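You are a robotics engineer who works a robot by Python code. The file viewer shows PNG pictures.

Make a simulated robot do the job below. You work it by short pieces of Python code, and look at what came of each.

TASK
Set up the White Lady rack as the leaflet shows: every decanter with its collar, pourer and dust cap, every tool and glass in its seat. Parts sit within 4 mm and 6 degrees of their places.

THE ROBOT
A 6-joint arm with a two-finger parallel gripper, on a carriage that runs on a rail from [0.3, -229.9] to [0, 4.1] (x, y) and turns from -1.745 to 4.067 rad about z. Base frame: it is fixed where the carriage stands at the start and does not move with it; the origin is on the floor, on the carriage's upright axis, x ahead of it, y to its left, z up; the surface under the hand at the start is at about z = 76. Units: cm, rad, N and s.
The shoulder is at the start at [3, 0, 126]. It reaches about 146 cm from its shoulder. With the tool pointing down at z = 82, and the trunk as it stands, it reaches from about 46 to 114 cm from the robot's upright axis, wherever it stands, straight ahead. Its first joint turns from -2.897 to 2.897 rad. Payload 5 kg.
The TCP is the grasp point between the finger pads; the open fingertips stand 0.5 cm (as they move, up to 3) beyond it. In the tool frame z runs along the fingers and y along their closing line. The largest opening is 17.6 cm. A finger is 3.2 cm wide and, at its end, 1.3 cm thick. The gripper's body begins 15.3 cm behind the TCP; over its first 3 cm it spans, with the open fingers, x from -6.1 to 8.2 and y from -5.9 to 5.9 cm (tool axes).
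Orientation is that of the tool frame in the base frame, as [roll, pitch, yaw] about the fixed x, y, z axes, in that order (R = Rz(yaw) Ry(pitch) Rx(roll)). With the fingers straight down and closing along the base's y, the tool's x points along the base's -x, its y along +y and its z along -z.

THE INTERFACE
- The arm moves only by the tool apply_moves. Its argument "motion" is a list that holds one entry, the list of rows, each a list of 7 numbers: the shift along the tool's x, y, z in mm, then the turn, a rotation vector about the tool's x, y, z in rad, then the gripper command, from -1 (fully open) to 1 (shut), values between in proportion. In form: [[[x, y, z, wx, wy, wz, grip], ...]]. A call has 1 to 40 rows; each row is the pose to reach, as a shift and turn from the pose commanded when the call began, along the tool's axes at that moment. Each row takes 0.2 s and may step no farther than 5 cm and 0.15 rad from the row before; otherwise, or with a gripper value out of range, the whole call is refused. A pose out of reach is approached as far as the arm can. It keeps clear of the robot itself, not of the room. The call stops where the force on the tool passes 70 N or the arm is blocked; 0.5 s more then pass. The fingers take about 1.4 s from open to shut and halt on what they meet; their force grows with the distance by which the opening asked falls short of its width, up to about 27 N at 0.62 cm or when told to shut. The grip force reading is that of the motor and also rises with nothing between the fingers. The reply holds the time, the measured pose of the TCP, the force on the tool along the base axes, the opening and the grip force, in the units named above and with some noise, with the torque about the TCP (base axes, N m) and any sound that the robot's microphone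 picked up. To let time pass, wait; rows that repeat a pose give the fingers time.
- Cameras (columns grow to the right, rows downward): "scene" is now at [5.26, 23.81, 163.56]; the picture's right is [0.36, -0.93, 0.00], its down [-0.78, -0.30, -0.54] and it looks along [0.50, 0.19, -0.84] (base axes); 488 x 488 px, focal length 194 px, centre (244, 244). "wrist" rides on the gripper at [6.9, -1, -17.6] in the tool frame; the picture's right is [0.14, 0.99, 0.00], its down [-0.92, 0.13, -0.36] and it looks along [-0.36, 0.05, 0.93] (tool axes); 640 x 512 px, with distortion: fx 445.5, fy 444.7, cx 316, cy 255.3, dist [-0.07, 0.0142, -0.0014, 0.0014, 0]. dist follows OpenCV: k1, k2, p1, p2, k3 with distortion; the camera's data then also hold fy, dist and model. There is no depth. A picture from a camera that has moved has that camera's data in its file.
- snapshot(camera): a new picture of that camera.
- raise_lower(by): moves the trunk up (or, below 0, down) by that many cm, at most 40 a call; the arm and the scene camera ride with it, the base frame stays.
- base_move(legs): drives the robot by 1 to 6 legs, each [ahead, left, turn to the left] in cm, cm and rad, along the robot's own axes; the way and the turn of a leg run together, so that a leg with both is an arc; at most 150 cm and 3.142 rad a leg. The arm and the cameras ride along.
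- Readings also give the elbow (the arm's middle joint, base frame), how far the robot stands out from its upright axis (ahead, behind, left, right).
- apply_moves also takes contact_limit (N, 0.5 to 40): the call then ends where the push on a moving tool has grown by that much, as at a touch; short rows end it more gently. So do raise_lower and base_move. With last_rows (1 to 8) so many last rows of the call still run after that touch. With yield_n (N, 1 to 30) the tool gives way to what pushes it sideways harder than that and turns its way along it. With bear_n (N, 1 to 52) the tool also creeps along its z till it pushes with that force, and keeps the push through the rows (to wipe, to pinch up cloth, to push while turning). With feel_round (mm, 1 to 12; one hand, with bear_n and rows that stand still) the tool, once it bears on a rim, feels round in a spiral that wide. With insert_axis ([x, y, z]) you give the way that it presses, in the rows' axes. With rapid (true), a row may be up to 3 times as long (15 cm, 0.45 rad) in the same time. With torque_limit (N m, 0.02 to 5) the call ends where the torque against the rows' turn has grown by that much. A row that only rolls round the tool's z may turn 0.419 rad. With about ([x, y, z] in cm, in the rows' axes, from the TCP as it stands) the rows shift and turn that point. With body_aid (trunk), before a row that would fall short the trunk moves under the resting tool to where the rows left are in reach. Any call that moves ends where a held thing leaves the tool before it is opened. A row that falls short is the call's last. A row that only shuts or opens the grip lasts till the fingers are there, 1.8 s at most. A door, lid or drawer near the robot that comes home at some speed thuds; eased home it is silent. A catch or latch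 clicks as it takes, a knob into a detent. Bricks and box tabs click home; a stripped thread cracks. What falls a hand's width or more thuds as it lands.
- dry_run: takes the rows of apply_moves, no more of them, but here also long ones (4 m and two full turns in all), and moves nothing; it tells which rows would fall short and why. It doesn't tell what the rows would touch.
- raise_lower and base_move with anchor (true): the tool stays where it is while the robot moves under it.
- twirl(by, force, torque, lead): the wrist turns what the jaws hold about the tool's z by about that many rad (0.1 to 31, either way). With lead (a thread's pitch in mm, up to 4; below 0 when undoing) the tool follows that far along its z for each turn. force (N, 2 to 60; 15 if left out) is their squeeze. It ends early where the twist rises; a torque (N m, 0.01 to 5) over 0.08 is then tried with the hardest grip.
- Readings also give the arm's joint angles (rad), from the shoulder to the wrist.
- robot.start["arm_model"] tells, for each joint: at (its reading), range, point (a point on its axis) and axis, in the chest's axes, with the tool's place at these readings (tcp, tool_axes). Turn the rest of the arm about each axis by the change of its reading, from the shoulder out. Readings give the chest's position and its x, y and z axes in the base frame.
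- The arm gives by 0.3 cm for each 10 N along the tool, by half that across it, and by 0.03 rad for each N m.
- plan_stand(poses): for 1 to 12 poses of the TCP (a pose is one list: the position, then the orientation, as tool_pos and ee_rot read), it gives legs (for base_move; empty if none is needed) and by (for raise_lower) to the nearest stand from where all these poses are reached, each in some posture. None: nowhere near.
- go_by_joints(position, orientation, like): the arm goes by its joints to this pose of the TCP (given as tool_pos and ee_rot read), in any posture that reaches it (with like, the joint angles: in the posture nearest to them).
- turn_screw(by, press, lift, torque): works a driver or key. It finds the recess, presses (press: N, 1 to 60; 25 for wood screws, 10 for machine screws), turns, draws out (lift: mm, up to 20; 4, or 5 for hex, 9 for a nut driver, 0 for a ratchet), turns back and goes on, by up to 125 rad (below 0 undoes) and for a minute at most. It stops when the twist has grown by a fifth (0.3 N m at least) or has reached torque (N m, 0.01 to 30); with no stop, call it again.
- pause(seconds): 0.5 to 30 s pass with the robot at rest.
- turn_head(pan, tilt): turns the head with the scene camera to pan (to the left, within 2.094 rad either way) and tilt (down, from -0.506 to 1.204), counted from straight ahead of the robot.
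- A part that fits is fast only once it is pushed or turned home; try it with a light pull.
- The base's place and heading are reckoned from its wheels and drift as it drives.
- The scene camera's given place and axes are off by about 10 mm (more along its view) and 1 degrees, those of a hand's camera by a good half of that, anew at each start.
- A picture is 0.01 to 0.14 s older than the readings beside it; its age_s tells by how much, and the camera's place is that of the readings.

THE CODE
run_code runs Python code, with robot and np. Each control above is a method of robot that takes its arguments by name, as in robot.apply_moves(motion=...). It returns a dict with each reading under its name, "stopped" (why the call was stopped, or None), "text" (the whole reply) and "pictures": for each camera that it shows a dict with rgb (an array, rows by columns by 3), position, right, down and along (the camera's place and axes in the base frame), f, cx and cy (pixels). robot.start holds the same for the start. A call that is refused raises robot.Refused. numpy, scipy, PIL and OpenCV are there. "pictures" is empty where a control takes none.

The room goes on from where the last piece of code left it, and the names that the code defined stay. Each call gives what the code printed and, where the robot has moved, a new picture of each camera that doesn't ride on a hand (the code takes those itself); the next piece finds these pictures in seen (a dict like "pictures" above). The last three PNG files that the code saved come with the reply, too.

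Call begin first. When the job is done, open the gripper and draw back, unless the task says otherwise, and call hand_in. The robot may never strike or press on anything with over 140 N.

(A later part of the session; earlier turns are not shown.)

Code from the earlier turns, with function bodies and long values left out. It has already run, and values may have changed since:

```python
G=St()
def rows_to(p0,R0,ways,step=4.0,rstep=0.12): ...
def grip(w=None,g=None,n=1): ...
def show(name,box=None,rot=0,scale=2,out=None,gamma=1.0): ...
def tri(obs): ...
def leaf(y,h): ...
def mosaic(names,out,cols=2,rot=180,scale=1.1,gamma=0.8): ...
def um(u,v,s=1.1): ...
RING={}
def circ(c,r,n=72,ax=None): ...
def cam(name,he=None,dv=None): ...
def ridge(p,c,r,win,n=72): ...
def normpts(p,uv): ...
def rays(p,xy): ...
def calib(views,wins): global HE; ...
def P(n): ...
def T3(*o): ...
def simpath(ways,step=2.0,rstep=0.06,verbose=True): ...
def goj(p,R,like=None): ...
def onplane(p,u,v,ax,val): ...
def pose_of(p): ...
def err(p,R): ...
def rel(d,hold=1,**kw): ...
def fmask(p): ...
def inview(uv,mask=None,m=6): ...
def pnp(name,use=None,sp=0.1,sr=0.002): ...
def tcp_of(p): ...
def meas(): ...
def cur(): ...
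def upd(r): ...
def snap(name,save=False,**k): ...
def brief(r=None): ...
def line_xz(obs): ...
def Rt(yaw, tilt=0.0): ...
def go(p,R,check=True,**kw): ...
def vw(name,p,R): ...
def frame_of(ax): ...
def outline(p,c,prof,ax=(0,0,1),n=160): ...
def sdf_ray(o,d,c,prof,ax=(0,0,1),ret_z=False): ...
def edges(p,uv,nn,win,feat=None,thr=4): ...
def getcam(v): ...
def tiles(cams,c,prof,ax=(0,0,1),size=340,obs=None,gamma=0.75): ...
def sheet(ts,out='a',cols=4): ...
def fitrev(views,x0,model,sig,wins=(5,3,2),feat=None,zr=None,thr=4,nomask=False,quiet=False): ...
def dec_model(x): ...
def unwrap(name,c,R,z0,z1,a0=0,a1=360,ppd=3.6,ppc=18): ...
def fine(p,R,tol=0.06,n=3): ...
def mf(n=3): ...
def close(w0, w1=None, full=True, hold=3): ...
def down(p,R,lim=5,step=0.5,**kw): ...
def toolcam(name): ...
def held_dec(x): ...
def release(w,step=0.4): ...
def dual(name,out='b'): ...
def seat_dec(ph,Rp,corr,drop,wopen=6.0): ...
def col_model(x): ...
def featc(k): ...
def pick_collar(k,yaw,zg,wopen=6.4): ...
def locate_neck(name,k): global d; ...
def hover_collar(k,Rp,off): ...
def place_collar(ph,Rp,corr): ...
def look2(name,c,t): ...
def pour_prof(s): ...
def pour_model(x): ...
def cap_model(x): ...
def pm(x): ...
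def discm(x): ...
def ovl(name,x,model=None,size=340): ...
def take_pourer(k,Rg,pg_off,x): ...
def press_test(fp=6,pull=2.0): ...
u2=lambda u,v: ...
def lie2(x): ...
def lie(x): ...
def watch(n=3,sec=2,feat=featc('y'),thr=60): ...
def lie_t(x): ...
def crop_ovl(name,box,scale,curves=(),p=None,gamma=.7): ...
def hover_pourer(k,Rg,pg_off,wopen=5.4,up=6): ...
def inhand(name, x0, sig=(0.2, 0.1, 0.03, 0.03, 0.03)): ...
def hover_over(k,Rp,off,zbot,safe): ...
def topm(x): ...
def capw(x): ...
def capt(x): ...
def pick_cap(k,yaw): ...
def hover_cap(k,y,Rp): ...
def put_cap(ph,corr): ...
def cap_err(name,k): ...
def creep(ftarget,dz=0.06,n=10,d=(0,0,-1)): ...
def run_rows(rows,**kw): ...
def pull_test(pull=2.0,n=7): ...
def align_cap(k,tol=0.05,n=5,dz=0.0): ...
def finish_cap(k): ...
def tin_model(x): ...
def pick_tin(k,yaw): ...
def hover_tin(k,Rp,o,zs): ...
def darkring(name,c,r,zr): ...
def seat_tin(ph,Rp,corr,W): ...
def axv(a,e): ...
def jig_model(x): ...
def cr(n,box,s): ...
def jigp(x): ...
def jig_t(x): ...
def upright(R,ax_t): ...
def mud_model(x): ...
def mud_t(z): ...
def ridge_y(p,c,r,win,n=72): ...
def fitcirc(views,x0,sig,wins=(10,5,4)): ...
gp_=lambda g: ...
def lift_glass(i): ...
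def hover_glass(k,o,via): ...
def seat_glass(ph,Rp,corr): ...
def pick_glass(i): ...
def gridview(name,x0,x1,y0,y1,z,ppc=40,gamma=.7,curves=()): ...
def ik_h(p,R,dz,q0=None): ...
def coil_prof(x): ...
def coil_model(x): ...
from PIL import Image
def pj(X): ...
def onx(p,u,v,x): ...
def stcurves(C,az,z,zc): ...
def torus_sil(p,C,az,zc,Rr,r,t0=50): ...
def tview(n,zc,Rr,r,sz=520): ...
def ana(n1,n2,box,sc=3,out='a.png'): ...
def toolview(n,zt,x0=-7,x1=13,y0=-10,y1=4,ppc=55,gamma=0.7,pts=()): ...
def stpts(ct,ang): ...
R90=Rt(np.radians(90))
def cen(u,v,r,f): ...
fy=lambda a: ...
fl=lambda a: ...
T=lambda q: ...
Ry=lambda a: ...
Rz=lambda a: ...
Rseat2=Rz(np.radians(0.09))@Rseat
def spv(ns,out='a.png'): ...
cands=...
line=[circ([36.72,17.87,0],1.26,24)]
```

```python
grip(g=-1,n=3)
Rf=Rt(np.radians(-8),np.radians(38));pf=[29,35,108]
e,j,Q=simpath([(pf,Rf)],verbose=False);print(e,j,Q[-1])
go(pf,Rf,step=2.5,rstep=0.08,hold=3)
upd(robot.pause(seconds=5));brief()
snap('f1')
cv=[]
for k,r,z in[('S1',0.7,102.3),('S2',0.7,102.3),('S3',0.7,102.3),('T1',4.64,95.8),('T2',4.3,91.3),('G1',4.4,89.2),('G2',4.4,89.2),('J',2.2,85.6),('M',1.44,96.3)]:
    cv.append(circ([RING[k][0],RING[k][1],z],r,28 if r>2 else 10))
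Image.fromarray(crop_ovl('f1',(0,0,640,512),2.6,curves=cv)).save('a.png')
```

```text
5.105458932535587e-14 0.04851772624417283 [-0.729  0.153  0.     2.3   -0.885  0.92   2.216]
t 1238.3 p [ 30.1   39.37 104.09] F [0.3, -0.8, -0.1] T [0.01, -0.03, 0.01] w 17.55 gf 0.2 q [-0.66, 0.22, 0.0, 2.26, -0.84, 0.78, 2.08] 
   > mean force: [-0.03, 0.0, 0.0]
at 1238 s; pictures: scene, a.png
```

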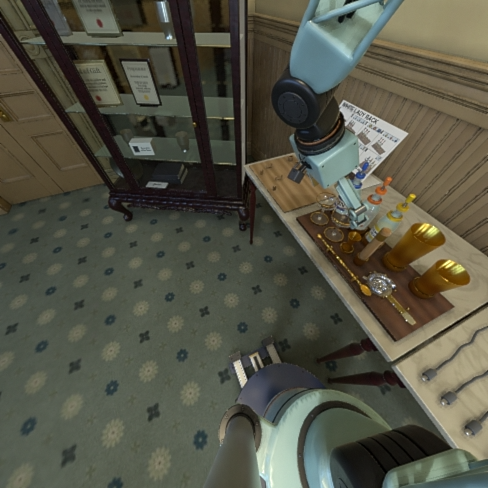

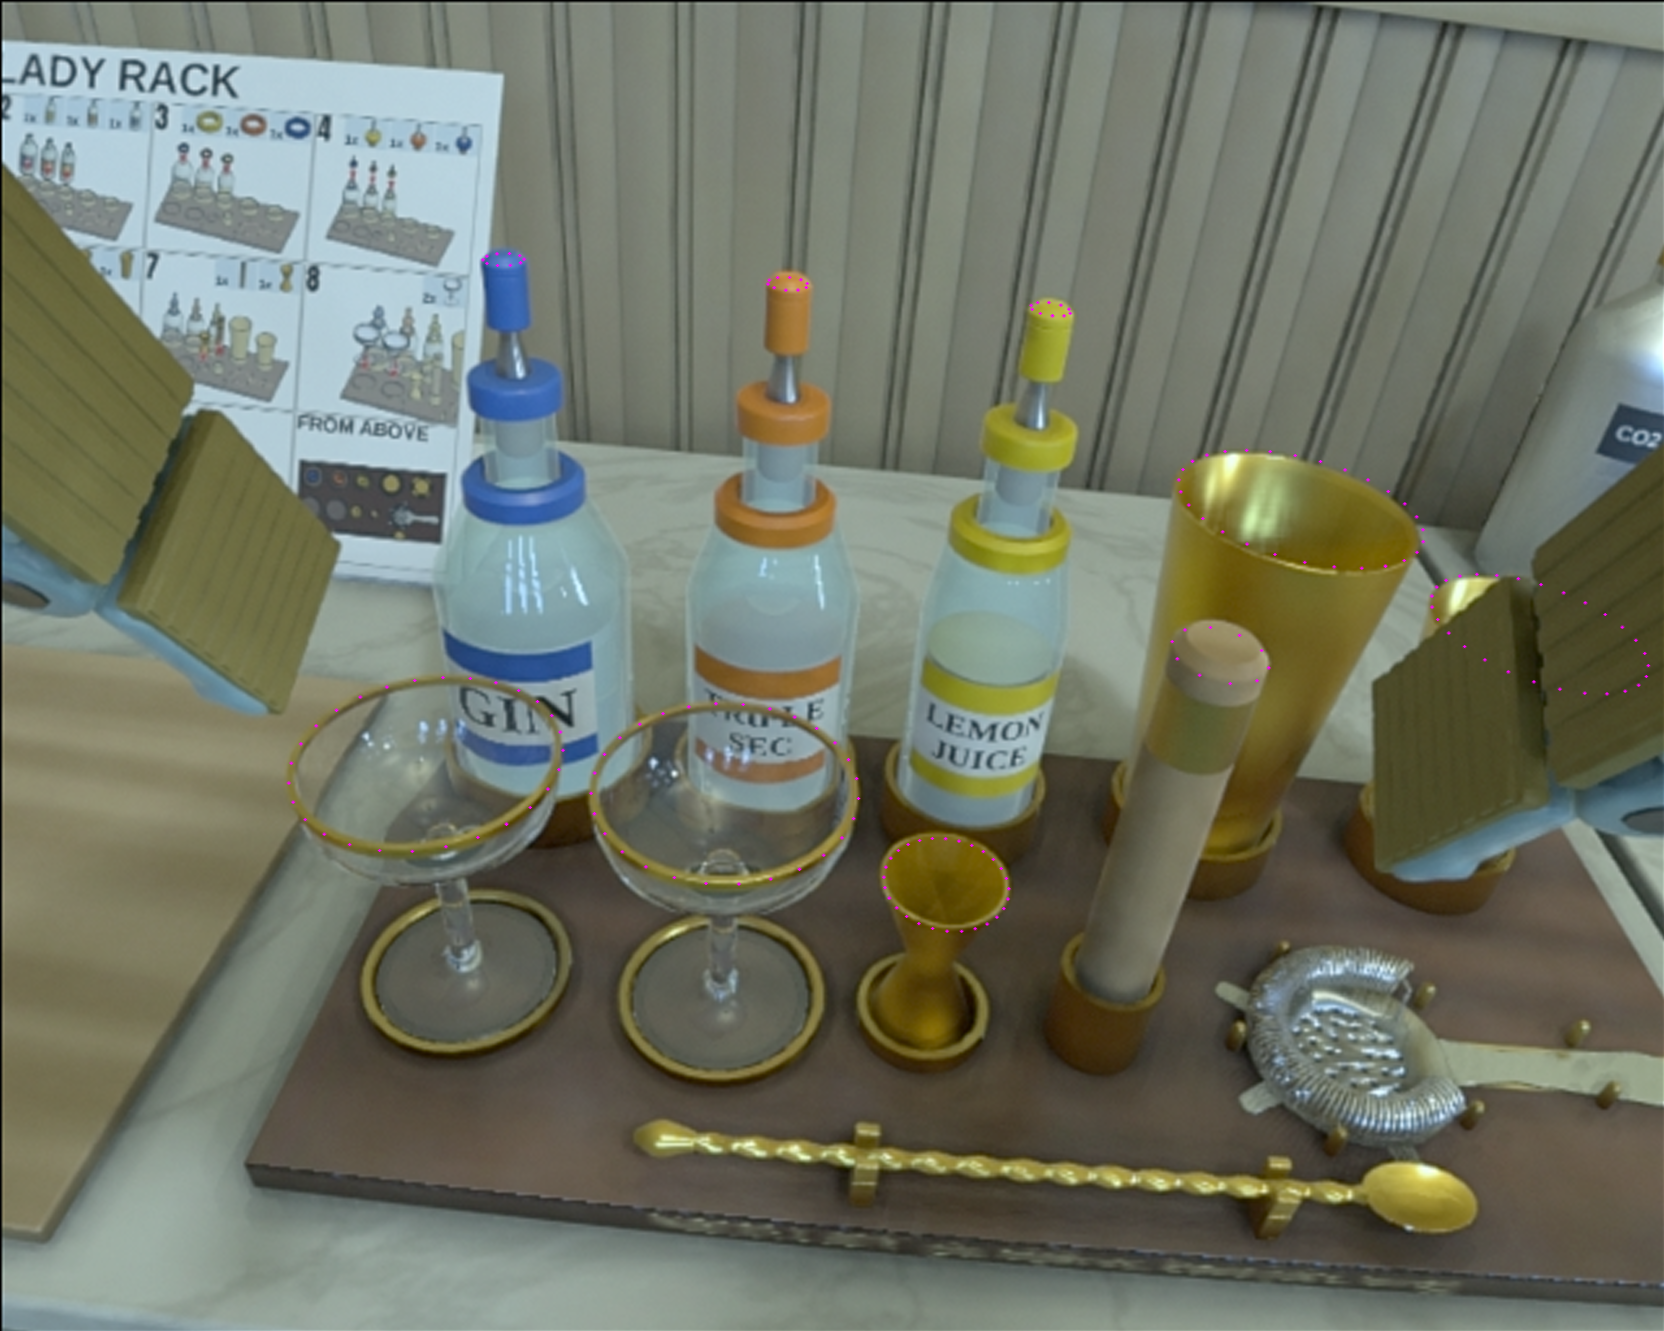

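```python
print(G.last['text'])
p0,R0=cur();print(p0)
for tgt,Rr in[([29,35,108],Rf),([33,36,116],Rt(0,np.radians(15))),([34,34,120],Rt(0,0))]:
    rows=rows_to(p0,R0,[(np.array(tgt,float),Rr,G.grip)],3.0,0.1)
    print(tgt,robot.dry_run(motion=[rows])['text'])
```

```text
t: 1238.3
tool_pos: [30.24, 39.16, 103.99]
ee_rot: [-3.14, 0.554, 3.072]
wrist_force: [0.3, -0.8, -0.1]
mean force: [-0.03, 0.0, 0.0]
wrist_torque: [0.01, -0.03, 0.01]
grip_width: 17.55
grip_force: 0.2
joint angles: [-0.658, 0.218, 0.0, 2.26, -0.84, 0.777, 2.084]
elbow: [6.23, 8.52, 166.28]
trunk travel left (down, up): [-0.8, 34.2]
robot x, y, heading: [-0.22, -10.96, 0.709]
stands out: [64.0, 167.0, 38.8, 192.4]
chest position: [0.05, -11.36, 104.17]
chest axes: [[0.7598, 0.6501, 0.0], [-0.6501, 0.7598, 0.0], [0.0, 0.0, 1.0]]
head pan, tilt: [0.45, 0.949]
[ 30.099  39.371 104.092]
[29, 35, 108] would fall short: row 1, 2 (row 1: the arm would meet the robot's body; short by 3.0 cm and 0.07 rad; the last pose is in reach with the trunk moved by 20.0 cm; with body_aid the robot looks for a place from which the rows are in reach)
[33, 36, 116] every row is in reach
[34, 34, 120] every row is in reach
at 1238 s; pictures: scene
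```

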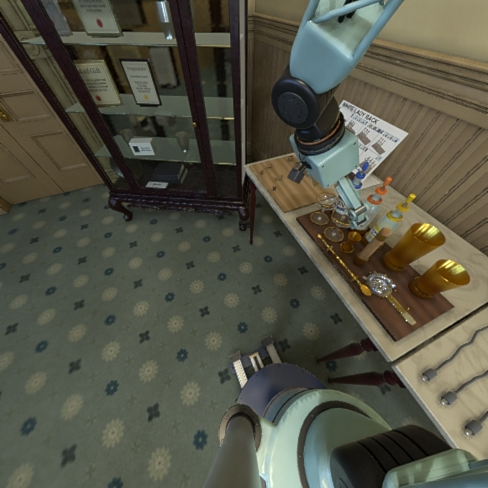

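```python
go([34,34,120],Rt(0,0),step=2.5,rstep=0.08,hold=3);brief();print(G.last['text'].split('\n')[0])
upd(robot.pause(seconds=3))
snap('f2');show('f2',scale=2,rot=180,gamma=0.75)
```

```text
t 1240.4 p [ 33.98  33.94 119.9 ] F [-0.6, 0.7, 0.1] T [-0.04, -0.03, -0.01] w 17.55 gf 0.1 q [-0.22, 0.07, 0.0, 1.93, 0.01, 1.14, 0.93] 
   > mean force: [0.24, -0.35, 1.21]
t: 1240.4
at 1243 s; pictures: scene, f2.png
```

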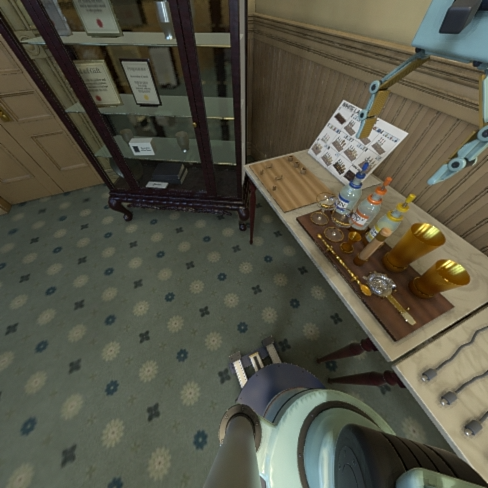

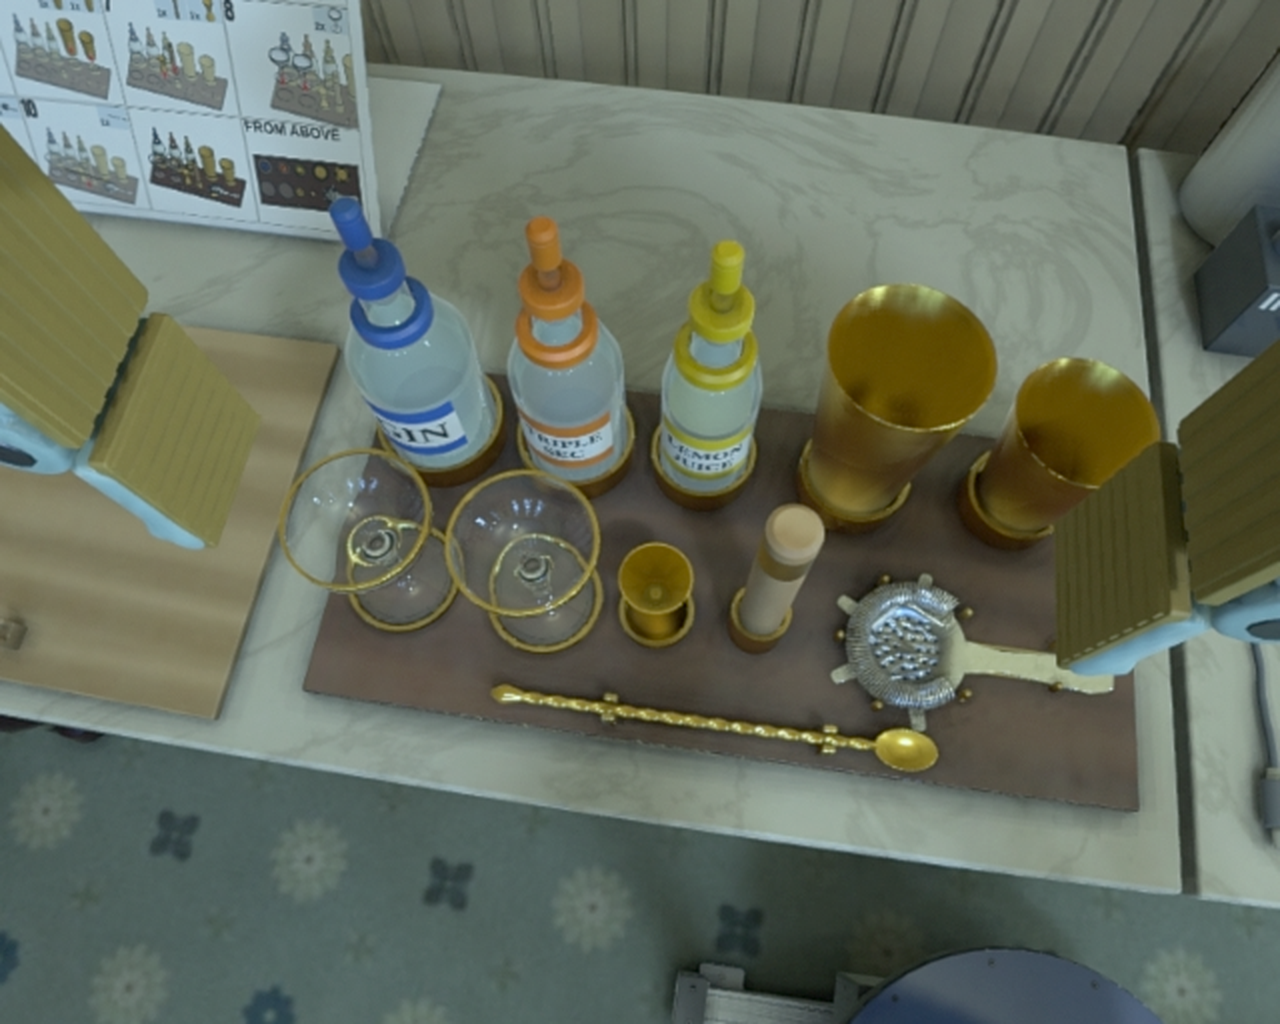

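Request:
hand_in()

```text
Handed in.
```

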